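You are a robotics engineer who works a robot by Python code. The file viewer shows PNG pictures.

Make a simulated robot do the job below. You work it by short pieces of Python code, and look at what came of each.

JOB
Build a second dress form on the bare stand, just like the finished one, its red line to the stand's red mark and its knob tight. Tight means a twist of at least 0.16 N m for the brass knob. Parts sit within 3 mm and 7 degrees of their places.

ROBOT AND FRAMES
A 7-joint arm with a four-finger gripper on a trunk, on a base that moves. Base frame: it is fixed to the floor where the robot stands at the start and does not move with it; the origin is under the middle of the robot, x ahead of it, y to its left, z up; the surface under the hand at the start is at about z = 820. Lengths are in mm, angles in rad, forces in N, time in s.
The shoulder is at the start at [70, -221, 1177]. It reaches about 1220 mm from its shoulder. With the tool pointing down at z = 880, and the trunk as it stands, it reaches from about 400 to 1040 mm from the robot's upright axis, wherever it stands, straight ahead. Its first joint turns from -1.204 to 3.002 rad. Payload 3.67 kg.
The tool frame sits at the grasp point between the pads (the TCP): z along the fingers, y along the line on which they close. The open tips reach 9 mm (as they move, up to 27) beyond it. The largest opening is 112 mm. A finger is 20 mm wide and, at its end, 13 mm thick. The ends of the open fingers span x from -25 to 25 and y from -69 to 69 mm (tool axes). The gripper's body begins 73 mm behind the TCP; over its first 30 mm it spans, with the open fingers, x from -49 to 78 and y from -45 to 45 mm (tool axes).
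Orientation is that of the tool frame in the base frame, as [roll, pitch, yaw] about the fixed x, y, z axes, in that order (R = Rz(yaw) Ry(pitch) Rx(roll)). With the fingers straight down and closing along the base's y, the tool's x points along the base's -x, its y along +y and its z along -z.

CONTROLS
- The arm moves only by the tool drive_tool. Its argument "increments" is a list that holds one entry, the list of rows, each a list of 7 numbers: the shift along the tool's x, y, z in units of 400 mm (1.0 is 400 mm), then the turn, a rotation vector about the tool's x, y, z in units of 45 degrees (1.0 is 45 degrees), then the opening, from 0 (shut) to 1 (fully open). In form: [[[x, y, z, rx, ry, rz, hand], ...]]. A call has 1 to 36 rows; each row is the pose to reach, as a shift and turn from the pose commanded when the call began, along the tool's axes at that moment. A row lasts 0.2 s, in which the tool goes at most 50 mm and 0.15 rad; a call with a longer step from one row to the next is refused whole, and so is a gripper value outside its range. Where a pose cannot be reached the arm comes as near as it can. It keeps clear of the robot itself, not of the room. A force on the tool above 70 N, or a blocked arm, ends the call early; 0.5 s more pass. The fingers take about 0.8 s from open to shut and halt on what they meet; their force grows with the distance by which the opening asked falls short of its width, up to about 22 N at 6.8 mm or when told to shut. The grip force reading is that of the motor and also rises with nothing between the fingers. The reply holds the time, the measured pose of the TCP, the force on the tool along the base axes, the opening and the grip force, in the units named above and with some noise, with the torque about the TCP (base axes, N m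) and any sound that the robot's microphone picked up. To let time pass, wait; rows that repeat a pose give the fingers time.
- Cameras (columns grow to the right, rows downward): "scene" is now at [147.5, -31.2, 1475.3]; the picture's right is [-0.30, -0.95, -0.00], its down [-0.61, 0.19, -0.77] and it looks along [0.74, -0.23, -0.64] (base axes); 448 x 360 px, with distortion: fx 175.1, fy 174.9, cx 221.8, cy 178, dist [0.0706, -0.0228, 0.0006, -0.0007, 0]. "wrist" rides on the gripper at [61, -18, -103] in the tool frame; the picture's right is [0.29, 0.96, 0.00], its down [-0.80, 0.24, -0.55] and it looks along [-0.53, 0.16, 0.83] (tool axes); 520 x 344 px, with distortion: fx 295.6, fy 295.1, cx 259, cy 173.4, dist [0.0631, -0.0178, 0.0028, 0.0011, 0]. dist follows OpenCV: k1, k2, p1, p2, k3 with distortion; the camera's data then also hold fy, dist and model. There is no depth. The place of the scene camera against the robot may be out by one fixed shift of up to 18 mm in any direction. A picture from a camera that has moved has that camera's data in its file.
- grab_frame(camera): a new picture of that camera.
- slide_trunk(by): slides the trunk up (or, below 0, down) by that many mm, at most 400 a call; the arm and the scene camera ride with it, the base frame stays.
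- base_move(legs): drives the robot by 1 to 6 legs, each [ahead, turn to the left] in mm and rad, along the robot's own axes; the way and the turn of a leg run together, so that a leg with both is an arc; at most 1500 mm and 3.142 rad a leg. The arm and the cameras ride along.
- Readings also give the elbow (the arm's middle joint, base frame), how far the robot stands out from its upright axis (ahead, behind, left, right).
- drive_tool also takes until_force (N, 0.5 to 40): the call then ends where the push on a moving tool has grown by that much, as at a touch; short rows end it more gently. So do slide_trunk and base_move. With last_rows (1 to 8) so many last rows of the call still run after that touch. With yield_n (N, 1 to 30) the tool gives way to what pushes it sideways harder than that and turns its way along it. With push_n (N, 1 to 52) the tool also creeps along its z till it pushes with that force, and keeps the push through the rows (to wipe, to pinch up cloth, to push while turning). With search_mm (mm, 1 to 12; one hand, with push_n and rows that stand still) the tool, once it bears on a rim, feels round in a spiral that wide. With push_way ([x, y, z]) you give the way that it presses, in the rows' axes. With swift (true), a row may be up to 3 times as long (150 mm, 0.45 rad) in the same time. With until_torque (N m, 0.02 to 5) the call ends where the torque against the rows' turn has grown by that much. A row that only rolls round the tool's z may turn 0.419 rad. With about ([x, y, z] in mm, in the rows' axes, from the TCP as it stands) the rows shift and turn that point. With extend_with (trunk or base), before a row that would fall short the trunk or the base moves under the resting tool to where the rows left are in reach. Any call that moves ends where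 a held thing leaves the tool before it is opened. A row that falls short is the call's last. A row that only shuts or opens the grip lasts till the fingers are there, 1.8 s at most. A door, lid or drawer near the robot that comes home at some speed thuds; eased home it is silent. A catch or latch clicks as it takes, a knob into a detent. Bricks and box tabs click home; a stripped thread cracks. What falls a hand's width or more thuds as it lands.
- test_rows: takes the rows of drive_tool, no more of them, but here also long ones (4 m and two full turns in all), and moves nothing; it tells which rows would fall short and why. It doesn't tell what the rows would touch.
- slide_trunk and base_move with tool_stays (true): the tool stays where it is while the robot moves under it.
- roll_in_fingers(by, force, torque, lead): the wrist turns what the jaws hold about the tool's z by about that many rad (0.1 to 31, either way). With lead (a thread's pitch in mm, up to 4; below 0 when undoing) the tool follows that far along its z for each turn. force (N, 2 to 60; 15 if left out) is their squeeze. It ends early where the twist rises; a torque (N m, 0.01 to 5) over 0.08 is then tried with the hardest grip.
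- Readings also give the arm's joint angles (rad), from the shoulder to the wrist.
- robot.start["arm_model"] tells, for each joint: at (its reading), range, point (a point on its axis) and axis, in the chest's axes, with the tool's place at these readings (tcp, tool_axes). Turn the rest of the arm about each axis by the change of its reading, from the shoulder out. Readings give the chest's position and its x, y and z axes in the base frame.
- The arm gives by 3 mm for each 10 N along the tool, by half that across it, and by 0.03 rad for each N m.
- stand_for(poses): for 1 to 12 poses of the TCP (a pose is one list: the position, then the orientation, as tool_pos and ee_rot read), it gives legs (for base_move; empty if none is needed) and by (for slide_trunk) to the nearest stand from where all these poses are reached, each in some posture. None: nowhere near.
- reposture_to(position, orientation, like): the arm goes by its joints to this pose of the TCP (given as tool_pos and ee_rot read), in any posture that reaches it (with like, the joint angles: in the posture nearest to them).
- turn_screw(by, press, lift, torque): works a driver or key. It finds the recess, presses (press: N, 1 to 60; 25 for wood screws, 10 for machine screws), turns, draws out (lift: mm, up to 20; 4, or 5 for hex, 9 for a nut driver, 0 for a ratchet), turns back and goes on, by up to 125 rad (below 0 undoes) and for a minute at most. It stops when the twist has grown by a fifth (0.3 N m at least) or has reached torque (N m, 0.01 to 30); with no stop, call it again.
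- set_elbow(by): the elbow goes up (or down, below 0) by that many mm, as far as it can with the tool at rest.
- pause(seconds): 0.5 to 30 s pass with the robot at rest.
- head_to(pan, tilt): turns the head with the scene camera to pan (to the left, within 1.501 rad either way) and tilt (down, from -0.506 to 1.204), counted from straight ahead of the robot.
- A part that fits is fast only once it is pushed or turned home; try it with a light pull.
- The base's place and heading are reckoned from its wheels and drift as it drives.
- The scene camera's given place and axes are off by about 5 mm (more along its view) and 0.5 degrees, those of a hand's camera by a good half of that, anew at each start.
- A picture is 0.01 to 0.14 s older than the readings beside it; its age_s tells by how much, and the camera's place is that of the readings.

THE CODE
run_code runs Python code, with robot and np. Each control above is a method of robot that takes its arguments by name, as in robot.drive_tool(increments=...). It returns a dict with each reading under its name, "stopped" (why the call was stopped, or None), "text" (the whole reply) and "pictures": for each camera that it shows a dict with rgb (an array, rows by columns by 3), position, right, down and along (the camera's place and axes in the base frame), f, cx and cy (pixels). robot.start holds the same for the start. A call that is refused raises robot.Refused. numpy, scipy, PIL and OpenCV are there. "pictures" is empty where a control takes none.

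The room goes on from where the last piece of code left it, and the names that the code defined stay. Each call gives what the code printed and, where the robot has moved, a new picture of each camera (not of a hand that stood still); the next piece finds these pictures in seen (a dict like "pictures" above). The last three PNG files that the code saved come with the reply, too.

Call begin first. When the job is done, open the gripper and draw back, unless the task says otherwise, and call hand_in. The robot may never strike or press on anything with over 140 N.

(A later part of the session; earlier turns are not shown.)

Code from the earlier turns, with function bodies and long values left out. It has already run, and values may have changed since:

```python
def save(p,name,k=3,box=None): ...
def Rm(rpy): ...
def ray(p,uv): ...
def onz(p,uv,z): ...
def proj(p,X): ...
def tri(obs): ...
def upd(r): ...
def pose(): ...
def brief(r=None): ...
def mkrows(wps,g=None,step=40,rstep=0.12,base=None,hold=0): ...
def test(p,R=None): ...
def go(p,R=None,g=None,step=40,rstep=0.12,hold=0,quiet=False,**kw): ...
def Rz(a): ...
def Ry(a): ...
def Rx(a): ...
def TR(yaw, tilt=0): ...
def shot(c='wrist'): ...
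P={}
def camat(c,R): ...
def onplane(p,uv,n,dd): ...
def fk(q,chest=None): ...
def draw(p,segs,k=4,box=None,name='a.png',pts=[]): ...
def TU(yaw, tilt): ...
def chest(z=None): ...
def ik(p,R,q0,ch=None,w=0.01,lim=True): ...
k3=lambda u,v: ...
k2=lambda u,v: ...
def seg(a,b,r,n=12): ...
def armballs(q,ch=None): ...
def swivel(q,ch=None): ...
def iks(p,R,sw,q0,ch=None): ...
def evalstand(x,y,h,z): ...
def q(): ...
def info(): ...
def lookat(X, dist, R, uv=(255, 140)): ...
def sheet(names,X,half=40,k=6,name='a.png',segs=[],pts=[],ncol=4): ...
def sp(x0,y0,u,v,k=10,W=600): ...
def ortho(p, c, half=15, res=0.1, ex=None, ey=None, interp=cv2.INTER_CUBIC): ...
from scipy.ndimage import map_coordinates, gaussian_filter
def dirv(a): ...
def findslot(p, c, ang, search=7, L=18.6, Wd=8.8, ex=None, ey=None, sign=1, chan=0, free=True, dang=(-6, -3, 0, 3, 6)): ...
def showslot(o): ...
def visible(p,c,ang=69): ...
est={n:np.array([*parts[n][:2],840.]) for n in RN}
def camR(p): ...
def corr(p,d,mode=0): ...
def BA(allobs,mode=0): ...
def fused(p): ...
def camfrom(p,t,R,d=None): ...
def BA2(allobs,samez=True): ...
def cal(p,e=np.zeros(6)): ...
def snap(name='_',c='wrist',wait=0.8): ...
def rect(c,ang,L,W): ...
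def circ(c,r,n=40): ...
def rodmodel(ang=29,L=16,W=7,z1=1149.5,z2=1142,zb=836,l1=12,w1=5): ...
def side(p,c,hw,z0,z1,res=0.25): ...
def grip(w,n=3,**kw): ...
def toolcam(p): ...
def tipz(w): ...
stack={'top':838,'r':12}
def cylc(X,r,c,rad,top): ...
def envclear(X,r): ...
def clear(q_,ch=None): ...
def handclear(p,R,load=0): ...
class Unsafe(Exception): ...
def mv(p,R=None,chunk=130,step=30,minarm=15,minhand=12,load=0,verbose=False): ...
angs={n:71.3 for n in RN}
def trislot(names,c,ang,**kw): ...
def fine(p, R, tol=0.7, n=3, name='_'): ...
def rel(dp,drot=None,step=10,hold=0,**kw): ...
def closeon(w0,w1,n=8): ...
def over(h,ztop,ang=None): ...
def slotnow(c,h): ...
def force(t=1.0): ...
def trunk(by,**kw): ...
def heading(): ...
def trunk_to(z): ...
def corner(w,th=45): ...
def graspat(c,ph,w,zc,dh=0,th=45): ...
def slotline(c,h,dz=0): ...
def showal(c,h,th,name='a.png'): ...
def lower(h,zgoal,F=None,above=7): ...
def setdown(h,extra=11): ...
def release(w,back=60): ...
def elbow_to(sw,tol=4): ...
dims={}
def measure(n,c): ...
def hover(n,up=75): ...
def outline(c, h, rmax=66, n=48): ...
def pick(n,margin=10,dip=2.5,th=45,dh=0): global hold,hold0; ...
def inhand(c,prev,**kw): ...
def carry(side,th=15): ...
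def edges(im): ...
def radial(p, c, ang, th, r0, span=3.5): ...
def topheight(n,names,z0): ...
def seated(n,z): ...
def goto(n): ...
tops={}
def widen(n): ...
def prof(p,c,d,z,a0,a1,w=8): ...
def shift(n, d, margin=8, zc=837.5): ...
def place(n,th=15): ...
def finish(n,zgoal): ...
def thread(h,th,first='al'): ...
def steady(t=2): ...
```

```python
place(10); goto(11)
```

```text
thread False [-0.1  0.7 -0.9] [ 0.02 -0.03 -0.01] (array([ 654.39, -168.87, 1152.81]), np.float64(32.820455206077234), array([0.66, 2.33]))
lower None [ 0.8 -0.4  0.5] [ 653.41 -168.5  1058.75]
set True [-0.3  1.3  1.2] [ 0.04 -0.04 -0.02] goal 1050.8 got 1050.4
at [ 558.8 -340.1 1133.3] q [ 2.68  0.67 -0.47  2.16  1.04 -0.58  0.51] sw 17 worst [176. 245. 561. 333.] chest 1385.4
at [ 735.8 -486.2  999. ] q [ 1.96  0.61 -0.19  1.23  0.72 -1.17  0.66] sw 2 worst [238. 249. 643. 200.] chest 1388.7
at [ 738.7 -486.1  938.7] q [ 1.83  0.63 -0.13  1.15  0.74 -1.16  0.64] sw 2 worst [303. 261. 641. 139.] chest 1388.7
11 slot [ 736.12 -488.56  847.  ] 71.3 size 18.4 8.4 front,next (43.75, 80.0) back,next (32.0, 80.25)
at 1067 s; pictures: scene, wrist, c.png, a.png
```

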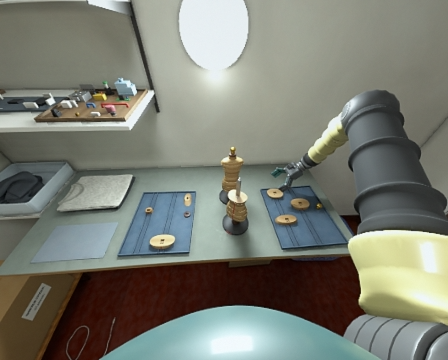

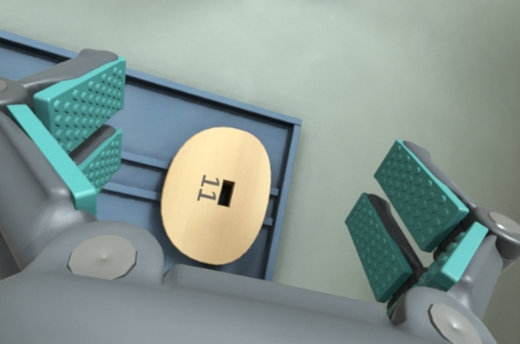

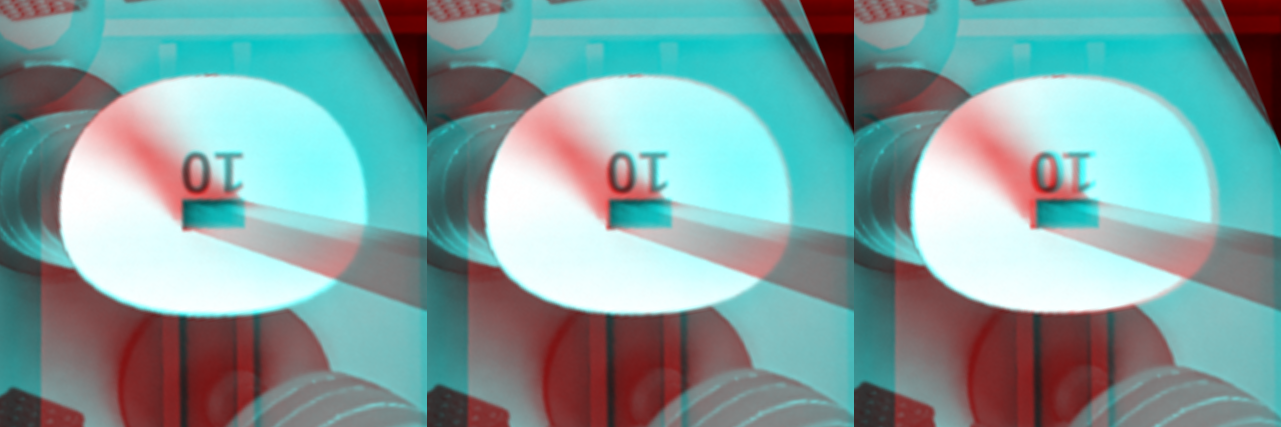

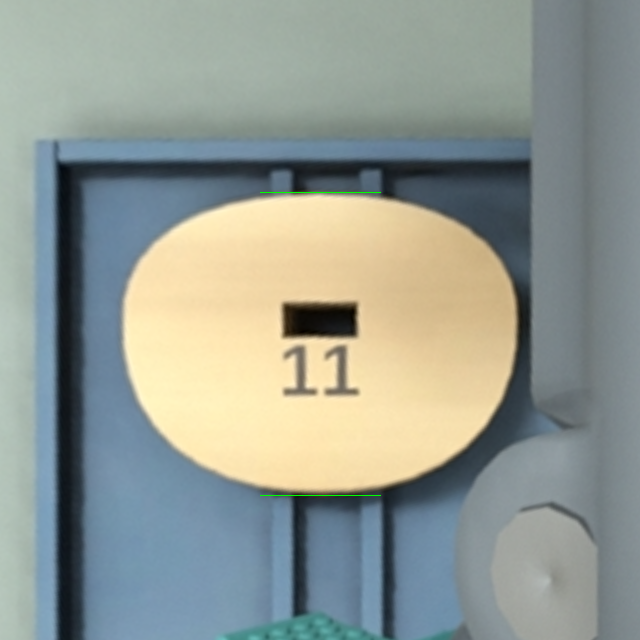

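```python
stack['top']=1050.4
tops[11]=dims[11]; dims[11]=(44,31.5); pick(11,margin=11,dip=-5.3)
if steady(): carry('R')
```

```text
at [ 730.9 -486.9  897.4] q [ 1.75  0.64 -0.09  1.1   0.75 -1.15  0.61] sw 1 worst [302. 263. 642.  97.] chest 1388.7
fine err [ 0.54 -0.63 -0.73] [ 5.1 -1.3 -1.4] F [0.3, 0.1, -0.8]
seen shift [-1.24 -0.69  0.  ] move [ -0.7   -1.32 -25.73]
corner z 837.2 centre offset in tool [-17.93   0.28  14.66] F [-0.2, -0.8, -0.4]
t 1075.2 pos [731.9, -484.3, 870.3] rot [-3.139, -0.783, 1.244] F [-1.3, -0.2, 2.2] M [-0.03, -0.02, 0.0] open 73.3 20.9 stop None q [1.691, 0.637, -0.061, 1.063, 0.761, -1.143, 0.604]
in hand shift [ 0.36 -0.82 -0.41] size [18.75  8.75] con 151
lift None [0.0, -0.1, -0.7] 73.3
in hand shift [-0.03 -0.03 -0.01] size [18.75  8.75] con 151
in hand shift [-0.03 -0.03 -0.02] size [18.75  8.75] con 162
at [ 730.5 -484.4  976.8] q [ 1.92  0.64 -0.16  1.22  0.72 -1.15  0.64] sw 3 worst [301. 262. 647. 177.] chest 1394.5
at [ 540.9 -339.5 1238.9] q [ 2.82  0.48 -0.59  2.2   0.99 -0.73  0.64] sw 11 worst [267. 253. 658. 264.] chest 1393.3
at [ 653.4 -159.8 1229.6] q [ 2.7   0.44 -0.07  2.31  1.9  -0.31  0.24] sw 21 worst [135. 201. 439. 429.] chest 1393.5
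at [ 653.5 -165.4 1203.7] q [ 2.64  0.4  -0.11  2.31  1.98 -0.4   0.15] sw 17 worst [113. 189. 443. 403.] chest 1393.5
fine err [1.05 0.16 1.16] [ 0.8  2.  -5.9] F [0.0, 0.5, -0.6]
(array([ 653.29, -168.6 , 1179.35]), np.float64(32.936378389577385), array([-2.01,  0.77])) opening 73.3
at 1096 s; pictures: scene, wrist, b.png, a.png
```

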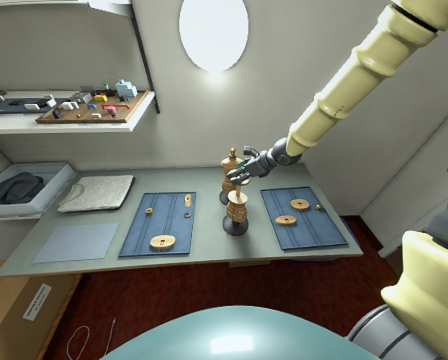

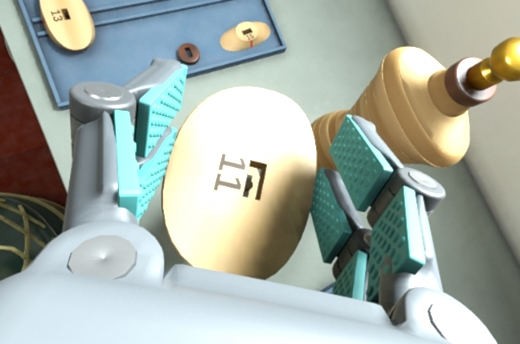

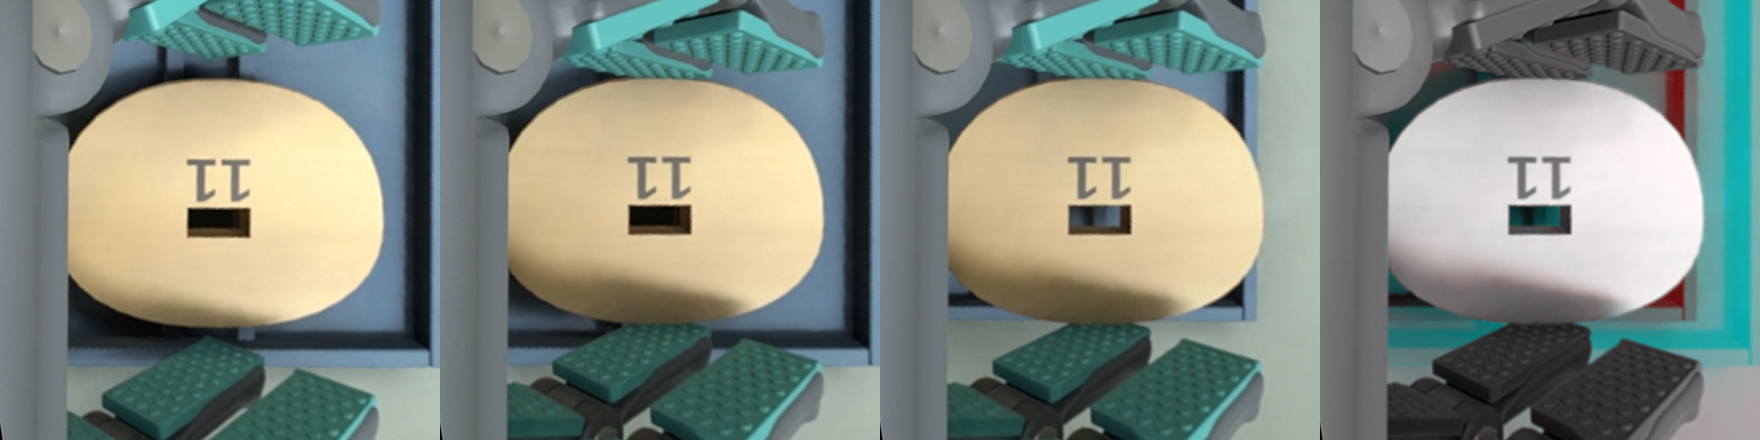

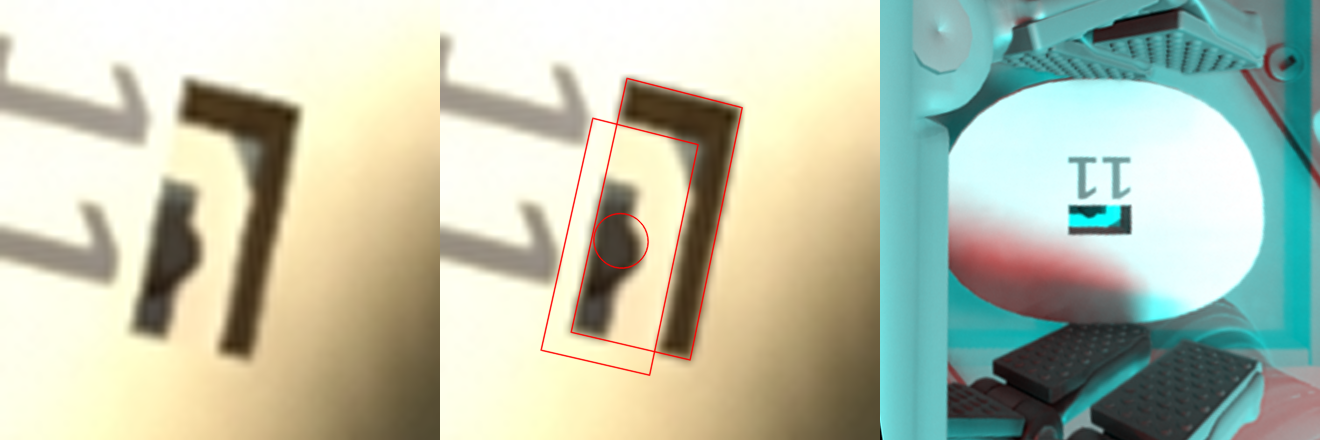

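```python
P['al']['T']=P['al']['T']+np.array([0.9,0,0])
place(11); goto(12)
```

```text
thread False [ 0.2 -0.3 -0.7] [-0.01 -0.03 -0.03] (array([ 654.53, -167.87, 1152.66]), np.float64(32.905275347631395), array([-2.63,  1.67]))
lower None [-0.3  0.3 -0.6] [ 654.02 -169.1  1072.42]
set True [0.3 0.  1.1] [ 0.03  0.03 -0.05] goal 1065.4 got 1065.2
at [ 561.3 -330.3 1130.2] q [ 2.62  0.58 -0.48  2.16  1.17 -0.66  0.41] sw 11 worst [177. 245. 570. 329.] chest 1385.7
at [ 607.9 -569.1  999.1] q [ 2.04  0.72 -0.38  1.31  0.71 -1.24  0.5 ] sw -3 worst [262. 300. 690. 197.] chest 1387.2
at [ 609.9 -568.4  934.6] q [ 1.9   0.74 -0.3   1.23  0.74 -1.23  0.46] sw -4 worst [387. 391. 686. 135.] chest 1386.1
12 slot [ 607.39 -570.63  847.  ] 71.3 size 18.4 8.5 front,next (41.0, 80.0) back,next (32.25, 80.25)
at 1129 s; pictures: scene, wrist, c.png, a.png
```

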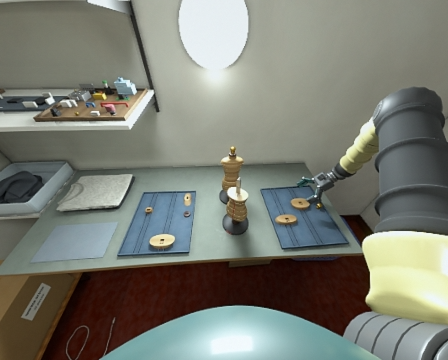

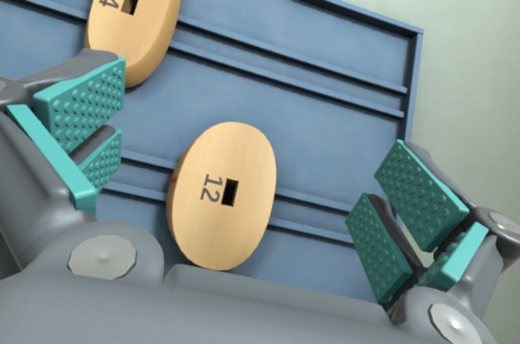

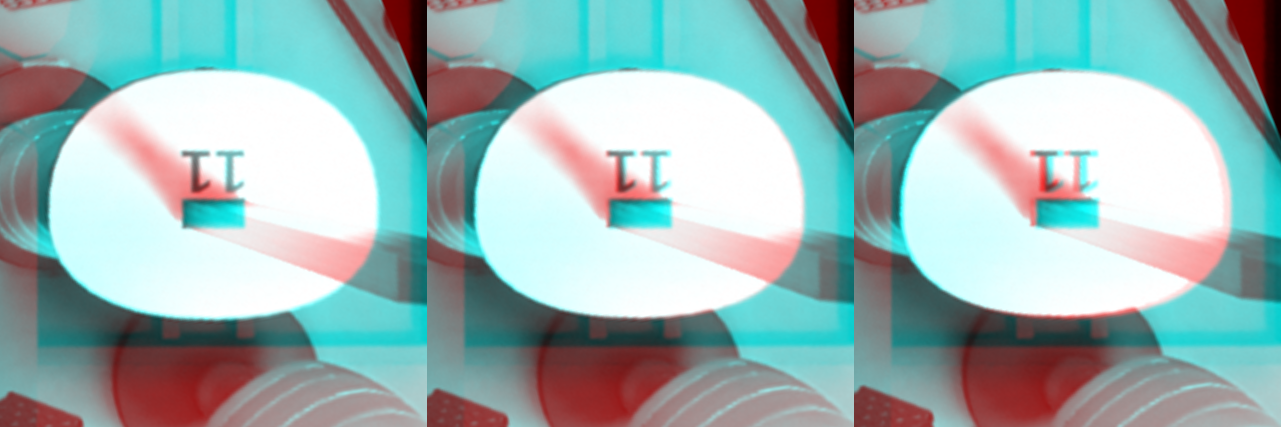

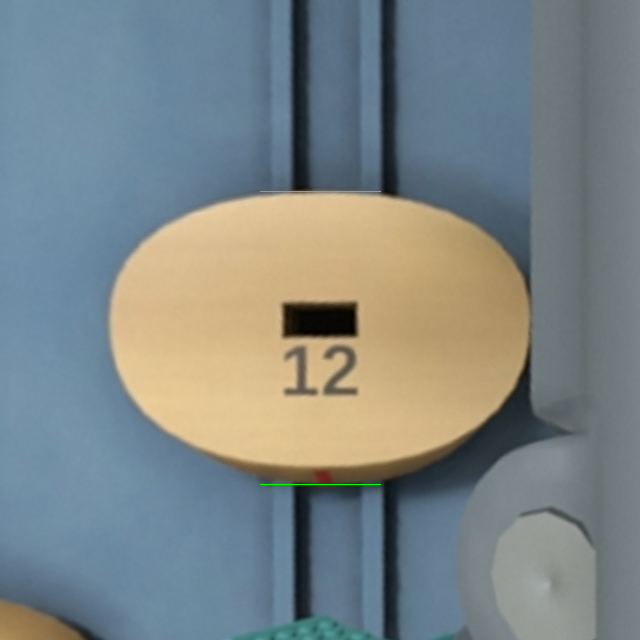

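```python
stack['top']=1065.0
tops[12]=(36.5,32); dims[12]=(42.7,31.8); pick(12,margin=12,dip=2.0)
if steady(): carry('R')
```

```text
at [ 603.2 -567.   890.3] q [ 1.81  0.76 -0.24  1.19  0.75 -1.2   0.44] sw -5 worst [377. 393. 688.  90.] chest 1385.5
fine err [-0.4  -0.24 -1.12] [2.9 4.  0.3] F [-0.6, -0.2, 0.4]
seen shift [0.86 0.19 0.  ] move [  0.45  -0.05 -26.12]
corner z 829.9 centre offset in tool [-12.69   0.29   9.77] F [0.0, 0.7, -0.1]
t 1138.3 pos [603.5, -567.0, 862.5] rot [3.14, -0.789, 1.249] F [0.4, -1.0, 0.4] M [0.0, 0.01, 0.0] open 74.0 21.5 stop None q [1.731, 0.766, -0.195, 1.138, 0.761, -1.21, 0.433]
in hand shift [-0.02 -0.25 -0.24] size [18.75  8.75] con 155
lift None [-0.5, 0.3, -0.2] 74.0
in hand shift [-0.03 -0.02 -0.01] size [18.75  8.75] con 129
in hand shift [-0.02 -0.03 -0.  ] size [18.75  8.75] con 136
at [ 604.2 -565.5  982.2] q [ 2.01  0.74 -0.36  1.3   0.71 -1.23  0.47] sw -3 worst [386. 393. 690. 180.] chest 1385.5
at [ 540.3 -337.9 1233.2] q [ 2.77  0.39 -0.62  2.2   1.08 -0.81  0.59] sw 5 worst [289. 321. 658. 264.] chest 1386.9
at [ 653.3 -162.  1222.2] q [ 2.69  0.29 -0.15  2.32  1.85 -0.46  0.35] sw 11 worst [130. 198. 442. 422.] chest 1385.6
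at [ 654.  -162.2 1195.4] q [ 2.63  0.28 -0.16  2.31  1.93 -0.51  0.27] sw 9 worst [106. 182. 441. 396.] chest 1385.3
fine err [-0.25 -0.35  0.52] [ 2.  -2.   0.2] F [-0.1, 0.2, -1.2]
(array([ 654.48, -168.12, 1179.99]), np.float64(32.588195129211044), array([2.  , 2.03])) opening 74.0
at 1155 s; pictures: scene, wrist, b.png, a.png
```

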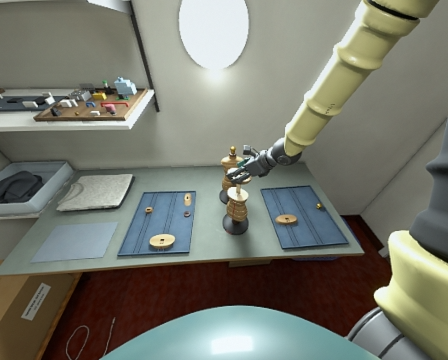

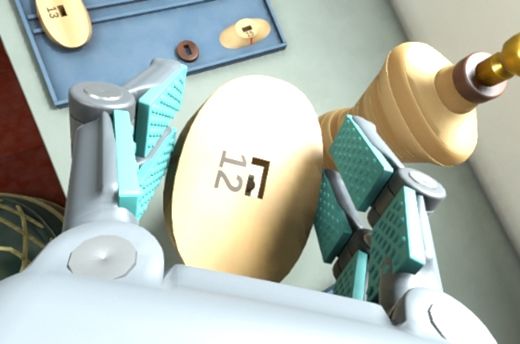

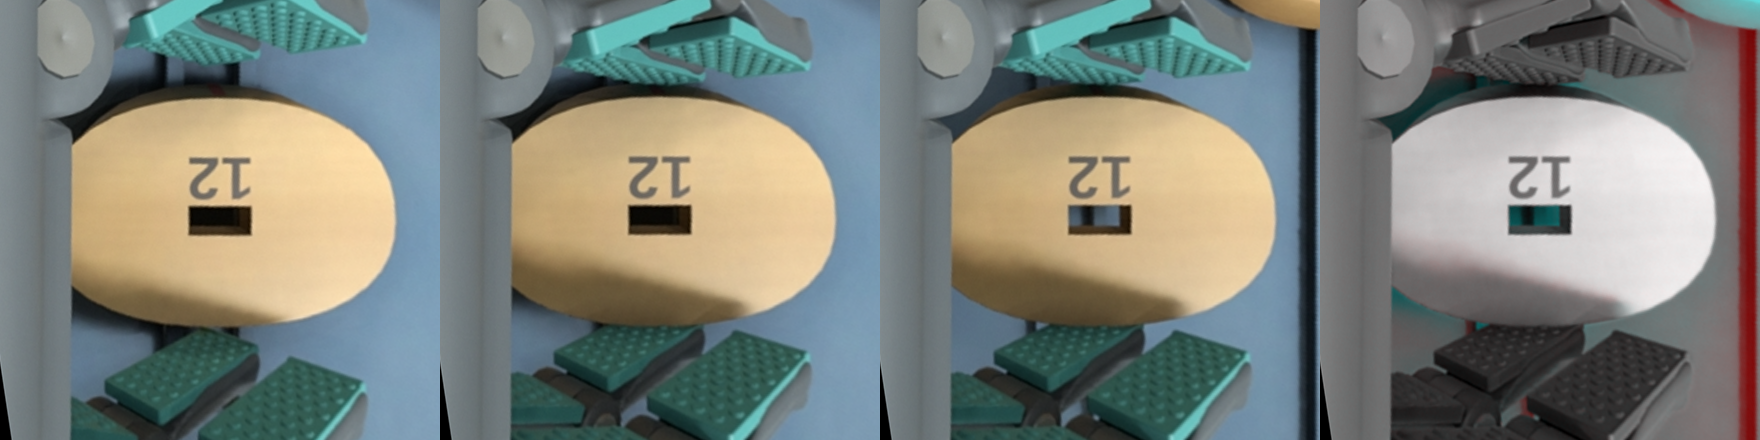

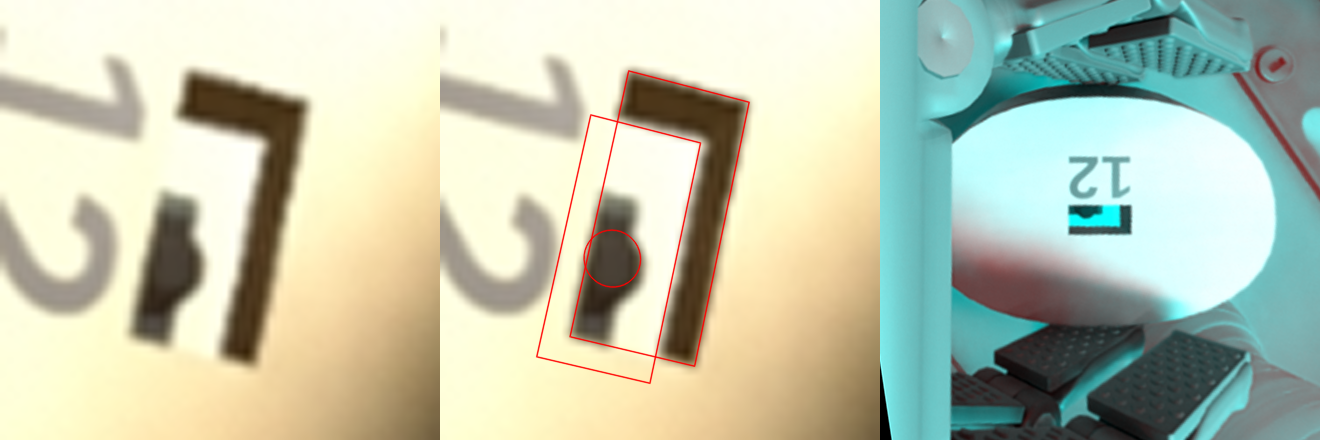

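```python
place(12); goto(13)
```

```text
thread False [ 1.  -2.3 -0.6] [-0.06 -0.02  0.05] (array([ 654.03, -168.41, 1152.39]), np.float64(32.59292074328869), array([1.35, 4.28]))
eased [ 0.25 -0.57]
lower None [2.5 1.4 0.9] [ 653.88 -169.21 1087.52]
eased [0.62 0.35]
set True [0.5 1.9 1. ] [0.08 0.   0.02] goal 1080.0 got 1082.2
at [ 630.9  -21.1 1229.7] q [ 2.69  0.17  0.05  2.39  1.9  -0.49  0.32] sw 10 worst [131. 226. 359. 411.] chest 1383.9
at [ 699.   169.1 1121.2] q [ 2.37 -0.1   0.29  2.13  2.05 -0.54  0.22] sw 8 worst [147. 229. 207. 318.] chest 1382.9
swivel 8 clear [166. 237. 207. 318.] elbow [478.4, -45.9, 1728.3] chest z 1382.9
at [ 770.9  189.9 1018.2] q [ 2.11 -0.12  0.28  1.84  1.79 -0.52  0.32] sw 11 worst [127. 185. 186. 218.] chest 1383.6
at [707.7 212.6 977. ] q [ 2.07 -0.17  0.28  1.95  2.09 -0.58  0.03] sw 10 worst [124. 232. 226. 176.] chest 1385.0
at [706.6 213.2 935.7] q [ 1.99 -0.19  0.26  1.9   2.12 -0.61 -0.01] sw 10 worst [116. 229. 231. 135.] chest 1385.0
13 slot [704.28 210.29 847.5 ] 66.9 size 18.5 8.6 front,next (35.75, 80.0) back,next (30.0, 80.25)
at 1186 s; pictures: scene, wrist, c.png, a.png
```

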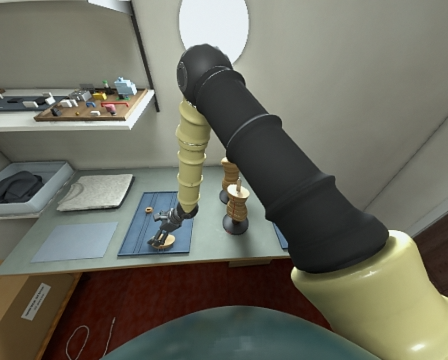

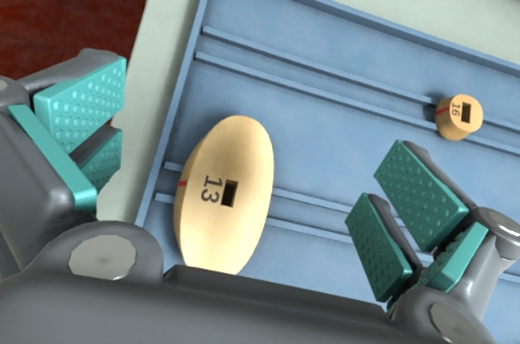

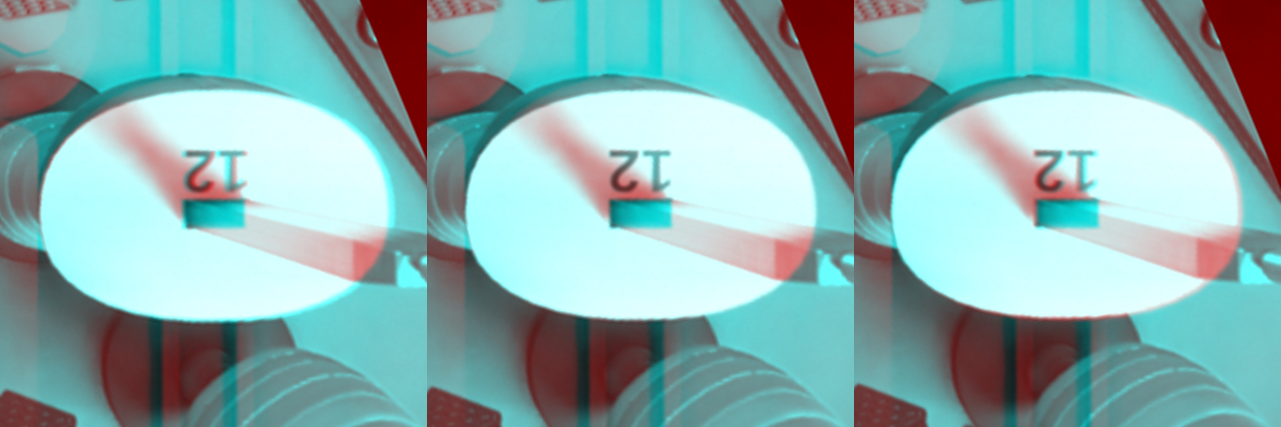

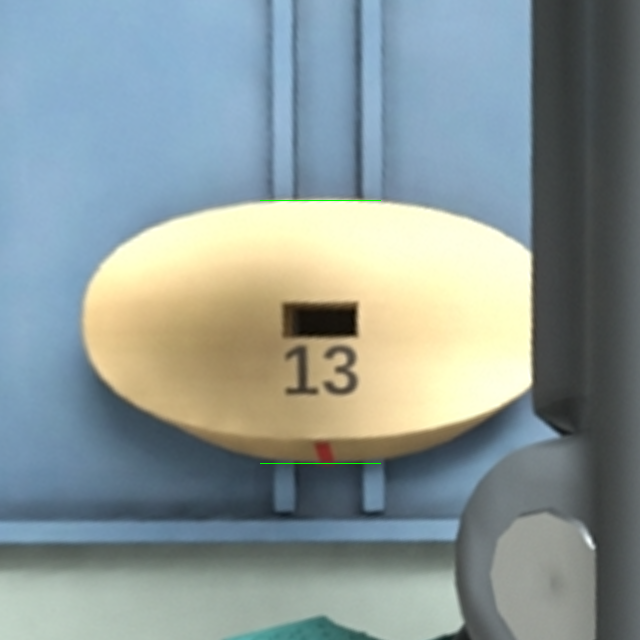

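```python
tops[13]=(29.5,30); dims[13]=(34.5,31.3); shift(13,-15,margin=12,zc=837.8); dims[13]=(36.5,31.8)
```

```text
at [702.3 211.9 893. ] q [ 1.91 -0.16  0.27  1.86  2.15 -0.59 -0.1 ] sw 13 worst [109. 224. 240.  93.] chest 1383.5
fine err [-0.81 -0.47 -0.56] [-0.3  0.2 -2.1] F [-0.6, 0.0, -0.9]
t 1194.0 pos [701.9, 211.5, 874.2] rot [-3.134, -0.786, 1.165] F [0.7, 0.1, 3.7] M [0.04, 0.13, -0.04] open 63.9 20.4 stop None q [1.866, -0.162, 0.26, 1.829, 2.143, -0.593, -0.101]
t 1195.9 pos [705.1, 209.1, 877.2] rot [-3.13, -0.787, 1.16] F [0.6, -2.3, 7.5] M [0.06, 0.2, 0.05] open 62.5 21.1 stop stopped in row 3: the force on the tool changed by as much as was asked; the commanded pose now lies on the row's line, as far along as the tool got q [1.871, -0.155, 0.264, 1.829, 2.131, -0.585, -0.089]
at [718.6 208.3 936.2] q [ 1.97 -0.12  0.3   1.88  2.07 -0.53 -0.03] sw 15 worst [110. 212. 230. 136.] chest 1384.0
13 slot [718.2  212.59 847.5 ] 58.0 size 18.1 8.4 front,next (45.5, 80.0) back,next (19.25, 80.25)
at 1203 s; pictures: scene, wrist, a.png
```

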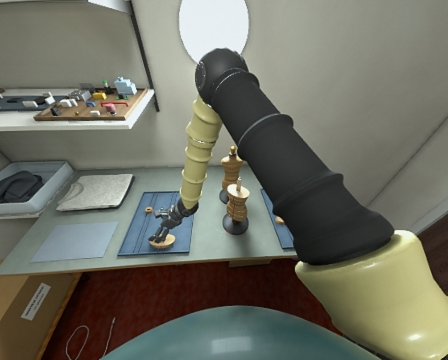

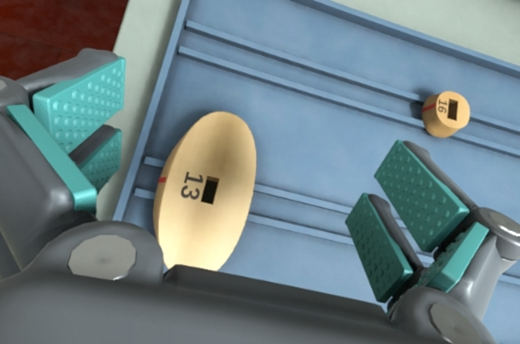

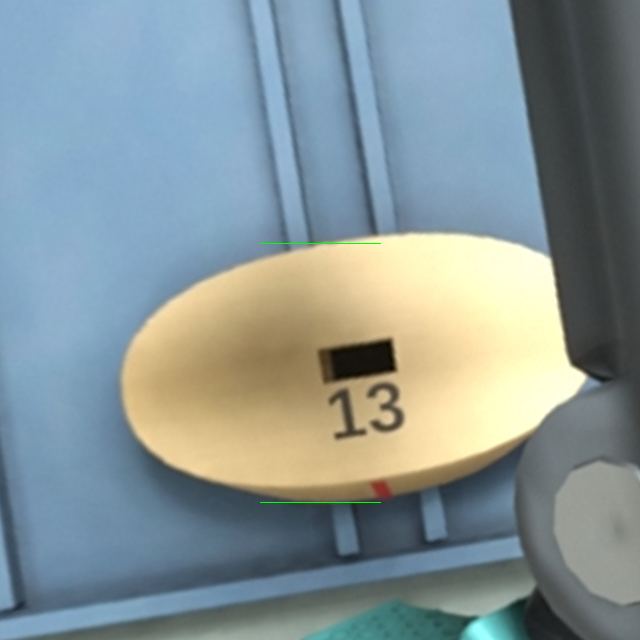

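```python
est[13]=onz(P['hov13'],(210,190),847.5); angs[13]=66; hover(13); print(dims[13]); dims[13]=(36.5,31.8)
c=P['hov13']; a,v=prof(c,est[13]+25*dirv(angs[13]),dirv(angs[13]+90),835.5,40,70,4); g=np.gradient(gaussian_filter(v,3)); print('rim edges',a[np.argsort(-g)[:1]], [(round(a[i],1),round(g[i],2)) for i in range(1,len(g)-1) if g[i]>g[i-1] and g[i]>g[i+1] and g[i]>0.8])
```

```text
at [704.7 213.4 936.7] q [ 1.98 -0.14  0.3   1.91  2.16 -0.56 -0.08] sw 14 worst [117. 228. 236. 136.] chest 1384.0
13 slot [704.21 209.4  847.5 ] 66.0 size 18.6 8.6 front,next (36.0, 80.0) back,next (30.0, 80.25)
(36.0, 30.0)
rim edges [53.1] [(np.float64(53.1), np.float64(3.76)), (np.float64(63.3), np.float64(0.83)), (np.float64(65.6), np.float64(1.06)), (np.float64(67.3), np.float64(0.87))]
at 1206 s; pictures: scene, wrist, a.png
```

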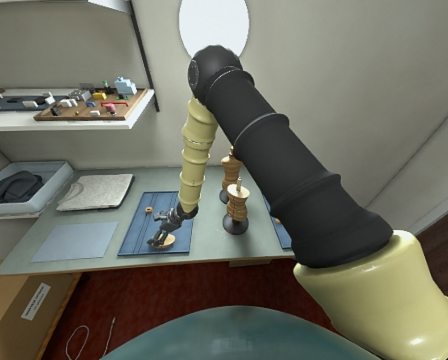

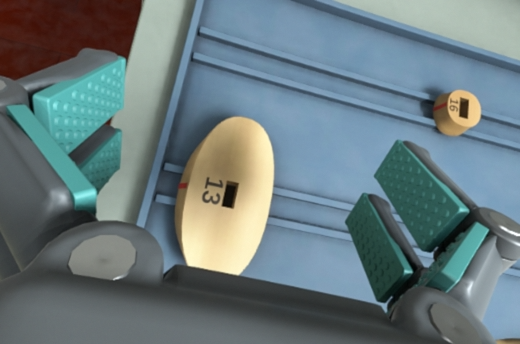

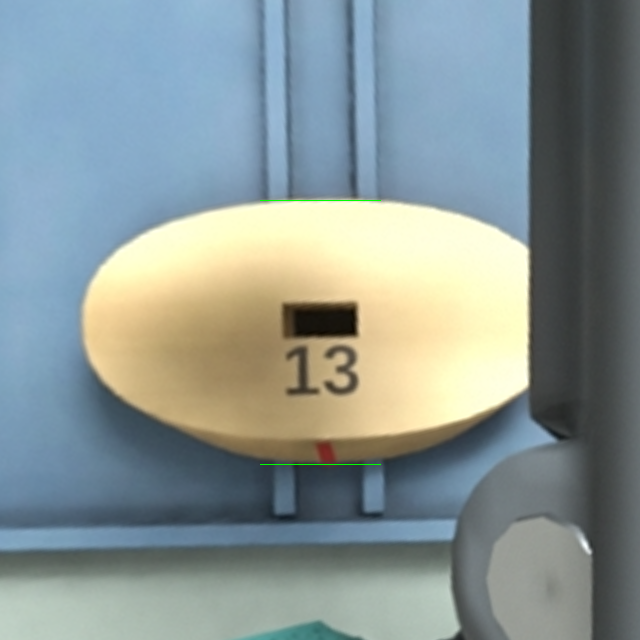

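```python
w=92; fdir=dirv(angs[13]+90)
cen=est[13]+(34.5+6-w/2)*fdir; G,R=graspat(cen,angs[13],w,837.8)
grip(w); mv(G+[0,0,22],R); c=fine(G+[0,0,18],R,n=2)
r=rel(G-c['T'],step=2.5,until_force=3.5); brief()
if not r['stopped']:
    r=rel(-19*fdir,step=1.5,until_force=4); brief()
    rel(4*fdir,step=2); rel([0,0,25],step=6)
    c=snap('x'); o=findslot(c,est[13]-8*fdir,angs[13],search=10); print(o['c'],o['ang'],o['con']); est[13]=o['c']; angs[13]=o['ang']
    hover(13); dims[13]=(36.5,31.8)
```

```text
at [711.6 211.1 890.4] q [ 1.9  -0.16  0.27  1.84  2.16 -0.57 -0.1 ] sw 14 worst [107. 219. 237.  90.] chest 1384.1
fine err [ 1.18 -0.54  0.9 ] [-4.  -1.9  1.9] F [-0.1, 0.4, -0.6]
t 1211.8 pos [711.7, 211.8, 869.6] rot [-3.137, -0.789, 1.146] F [0.3, 0.9, 0.3] M [-0.01, 0.02, -0.04] open 91.9 0.1 stop None q [1.852, -0.157, 0.265, 1.806, 2.157, -0.585, -0.103]
t 1214.7 pos [730.3, 205.2, 869.3] rot [-3.134, -0.79, 1.147] F [-0.6, -0.1, 0.1] M [0.01, 0.05, 0.06] open 91.9 0.5 stop None q [1.848, -0.141, 0.262, 1.772, 2.093, -0.564, -0.047]
[714.96 204.11 847.5 ] 66.89394453120221 96.55449
at [718.7 207.7 936.6] q [ 1.98 -0.13  0.3   1.89  2.09 -0.54 -0.04] sw 14 worst [112. 218. 231. 137.] chest 1382.7
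13 slot [716.3  205.58 847.5 ] 67.4 size 18.5 8.5 front,next (35.75, 80.0) back,next (30.25, 80.25)
at 1221 s; pictures: scene, wrist, a.png
```

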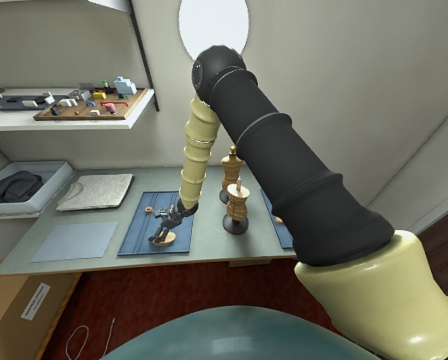

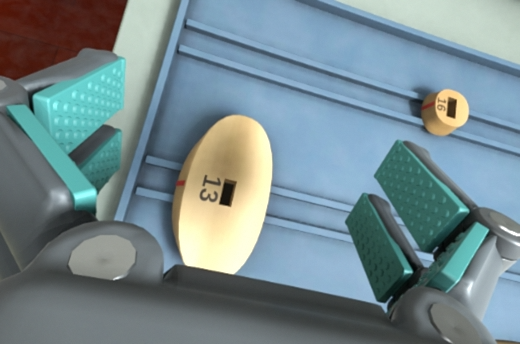

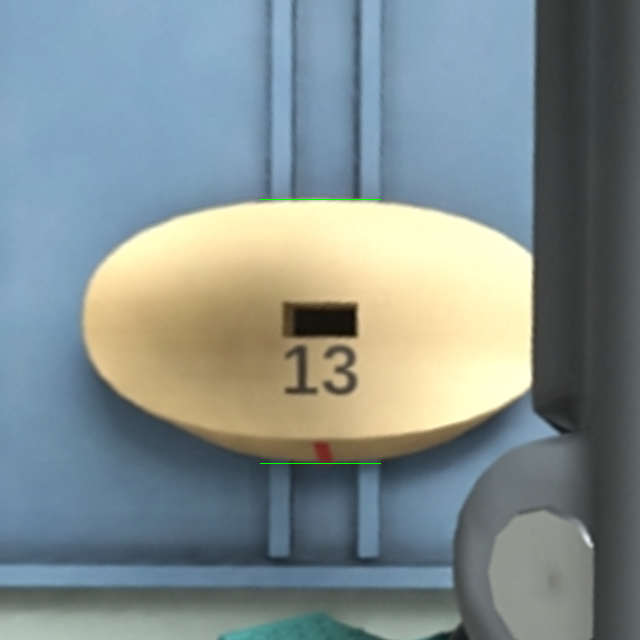

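```python
pick(13,margin=11,dip=3.0)
if steady(): carry('L')
```

```text
at [712.4 207.  893.5] q [ 1.9  -0.14  0.28  1.83  2.09 -0.56 -0.07] sw 15 worst [101. 211. 239.  93.] chest 1382.8
fine err [-0.71  0.03  0.32] [-6.3 -0.3 -2.6] F [0.1, 0.7, 0.3]
seen shift [-0.6  -1.05  0.  ] move [ -1.31  -1.02 -24.68]
corner z 829.5 centre offset in tool [-12.58  -0.17   9.94] F [0.1, 1.2, -0.1]
t 1229.5 pos [715.4, 205.8, 862.7] rot [-3.139, -0.794, 1.179] F [-0.7, 0.9, 0.7] M [-0.01, -0.03, 0.02] open 68.5 21.3 stop None q [1.841, -0.14, 0.264, 1.791, 2.096, -0.574, -0.087]
in hand shift [0.42 0.22 0.  ] size [18.75  8.75] con 80
lift None [0.3, -0.4, 0.6] 68.5
in hand shift [-0.06 -0.03 -0.34] size [18.75  8.75] con 97
in hand shift [-0.07 -0.03 -0.4 ] size [18.75  8.75] con 87
at [714.5 207.3 979.2] q [ 2.05 -0.1   0.32  1.93  2.05 -0.52  0.01] sw 15 worst [119. 221. 228. 178.] chest 1385.6
at [ 760.9  190.7 1040.6] q [ 2.11  0.01  0.38  1.88  1.77 -0.39  0.26] sw 20 worst [138. 190. 187. 239.] chest 1385.6
at [ 699.8  170.6 1130. ] q [ 2.36 -0.01  0.36  2.13  2.08 -0.44  0.14] sw 14 worst [174. 243. 202. 329.] chest 1382.0
at [ 627.8  -20.1 1229.8] q [ 2.68  0.29  0.11  2.4   1.98 -0.37  0.2 ] sw 17 worst [148. 231. 272. 379.] chest 1381.5
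at [ 654.1 -167.2 1221.5] q [ 2.72  0.47 -0.09  2.31  1.84 -0.3   0.27] sw 22 worst [128. 196. 399. 421.] chest 1382.2
at [ 655.8 -165.9 1196.1] q [ 2.65  0.44 -0.09  2.3   1.9  -0.37  0.2 ] sw 19 worst [107. 181. 445. 396.] chest 1382.5
fine err [-0.38  0.37 -0.01] [ 1.5 -0.8  4.3] F [-0.5, 0.0, -0.4]
(array([ 654.62, -168.83, 1180.51]), np.float64(32.35637334085632), array([0.78, 1.51])) opening 68.5
at 1249 s; pictures: scene, wrist, b.png, a.png
```

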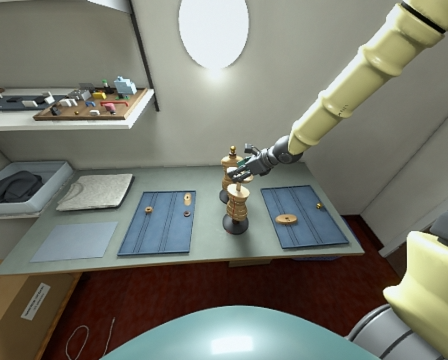

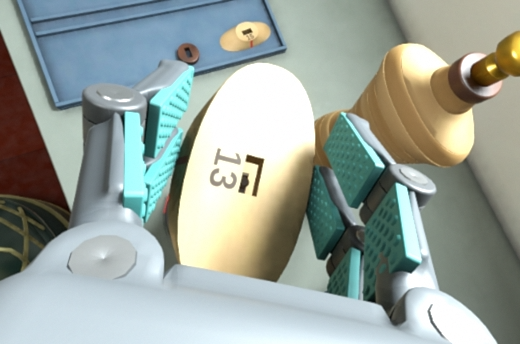

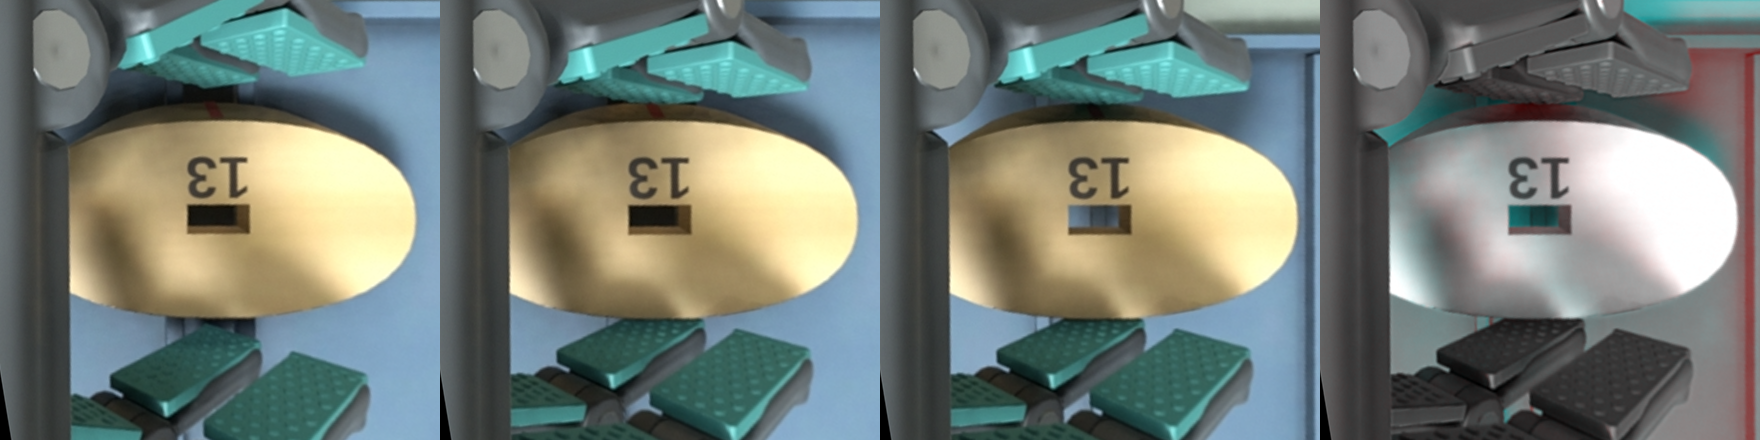

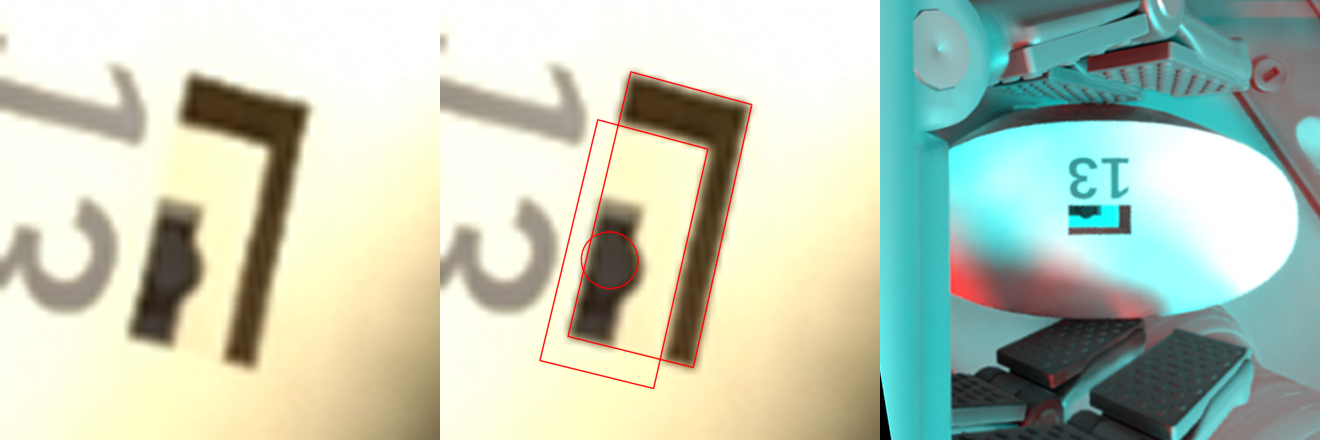

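```python
place(13); goto(14)
```

```text
thread False [-0.7 -0.5 -0.4] [0.01 0.01 0.02] (array([ 653.8 , -167.89, 1151.44]), np.float64(32.380324878183714), array([-1.3 , -5.78]))
lower None [-0.8 -2.1  0.1] [ 655.16 -167.7  1103.37]
eased [-0.2  -0.53]
set True [ 0.8 -2.   1.1] [0.   0.04 0.01] goal 1095.0 got 1097.9
at [ 561.8 -329.9 1131.8] q [ 2.62  0.58 -0.48  2.16  1.15 -0.65  0.44] sw 12 worst [180. 247. 573. 331.] chest 1384.9
at [ 550.8 -422.9 1000.5] q [ 2.23  0.67 -0.41  1.76  0.76 -0.96  0.34] sw 2 worst [227. 294. 691. 199.] chest 1383.9
at [ 551.1 -422.   938.6] q [ 2.1   0.72 -0.32  1.7   0.77 -0.92  0.31] sw 3 worst [262. 317. 692. 137.] chest 1383.9
14 slot [ 549.78 -427.21  847.  ] 71.3 size 18.5 8.5 front,next (29.5, 80.0) back,next (27.25, 80.25)
at 1276 s; pictures: scene, wrist, c.png, a.png
```

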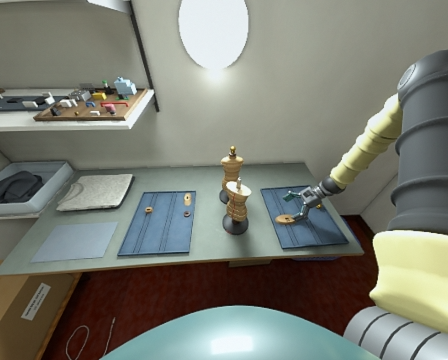

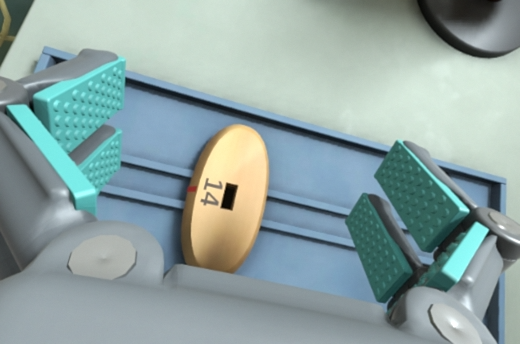

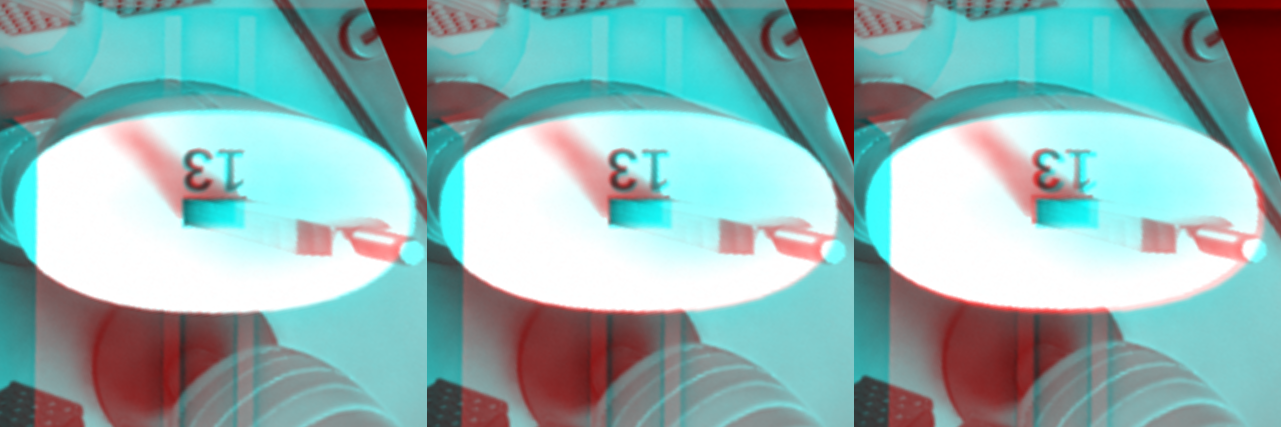

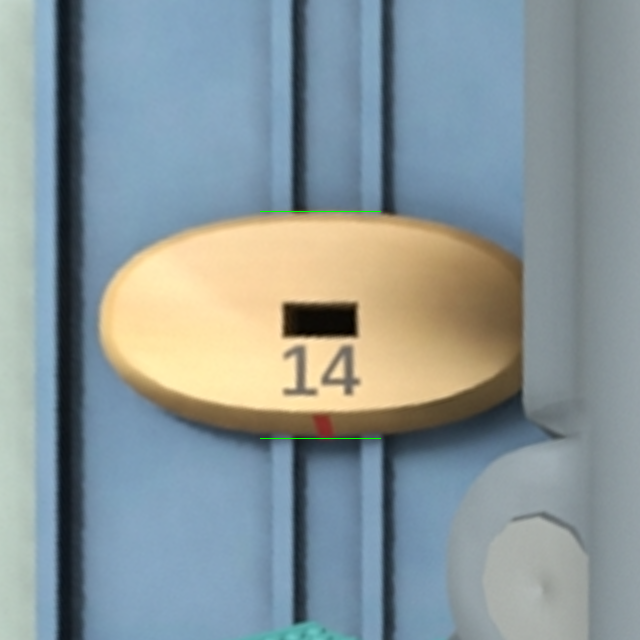

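```python
tops[14]=(22.7,25); dims[14]=(29.8,30.0); pick(14,margin=12,dip=3.2)
if steady(): carry('R')
```

```text
at [ 550.8 -425.7  891.5] q [ 1.99  0.75 -0.25  1.63  0.79 -0.92  0.28] sw 2 worst [265. 320. 691.  91.] chest 1386.3
fine err [0.22 0.21 0.06] [ 0.3  6.1 -0.6] F [0.0, 1.0, 0.0]
seen shift [0.81 1.05 0.  ] move [  1.03   1.25 -24.94]
corner z 829.0 centre offset in tool [-12.74  -0.34  11.21] F [0.3, -0.1, 0.2]
t 1286.1 pos [551.2, -425.9, 863.8] rot [3.136, -0.784, 1.25] F [0.2, -0.2, 0.8] M [-0.02, -0.01, 0.0] open 59.5 21.0 stop None q [1.922, 0.761, -0.208, 1.592, 0.796, -0.899, 0.269]
in hand shift [-0.18  0.53  0.03] size [18.75  8.75] con 148
lift None [-1.0, -0.2, -1.1] 59.5
in hand shift [-0.03 -0.02 -0.03] size [18.75  8.75] con 108
in hand shift [-0.03 -0.02 -0.01] size [18.75  8.75] con 107
at [ 549.7 -424.7  979.3] q [ 2.19  0.7  -0.38  1.73  0.76 -0.94  0.34] sw 3 worst [264. 318. 692. 179.] chest 1385.3
at [ 542.1 -342.  1229. ] q [ 2.78  0.41 -0.61  2.2   1.05 -0.8   0.59] sw 6 worst [247. 308. 659. 264.] chest 1382.7
at [ 655.1 -168.8 1223.9] q [ 2.69  0.33 -0.15  2.31  1.84 -0.44  0.33] sw 13 worst [130. 196. 444. 423.] chest 1384.5
at [ 658.1 -166.3 1196.2] q [ 2.63  0.32 -0.15  2.3   1.91 -0.48  0.25] sw 11 worst [104. 179. 442. 395.] chest 1384.5
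fine err [-1.01  1.07  0.12] [-6.  -1.8 -1.1] F [0.0, 0.2, 0.0]
(array([ 655.24, -169.4 , 1180.38]), np.float64(32.66222524108808), array([ 1.76, -5.95])) opening 59.5
at 1305 s; pictures: scene, wrist, b.png, a.png
```

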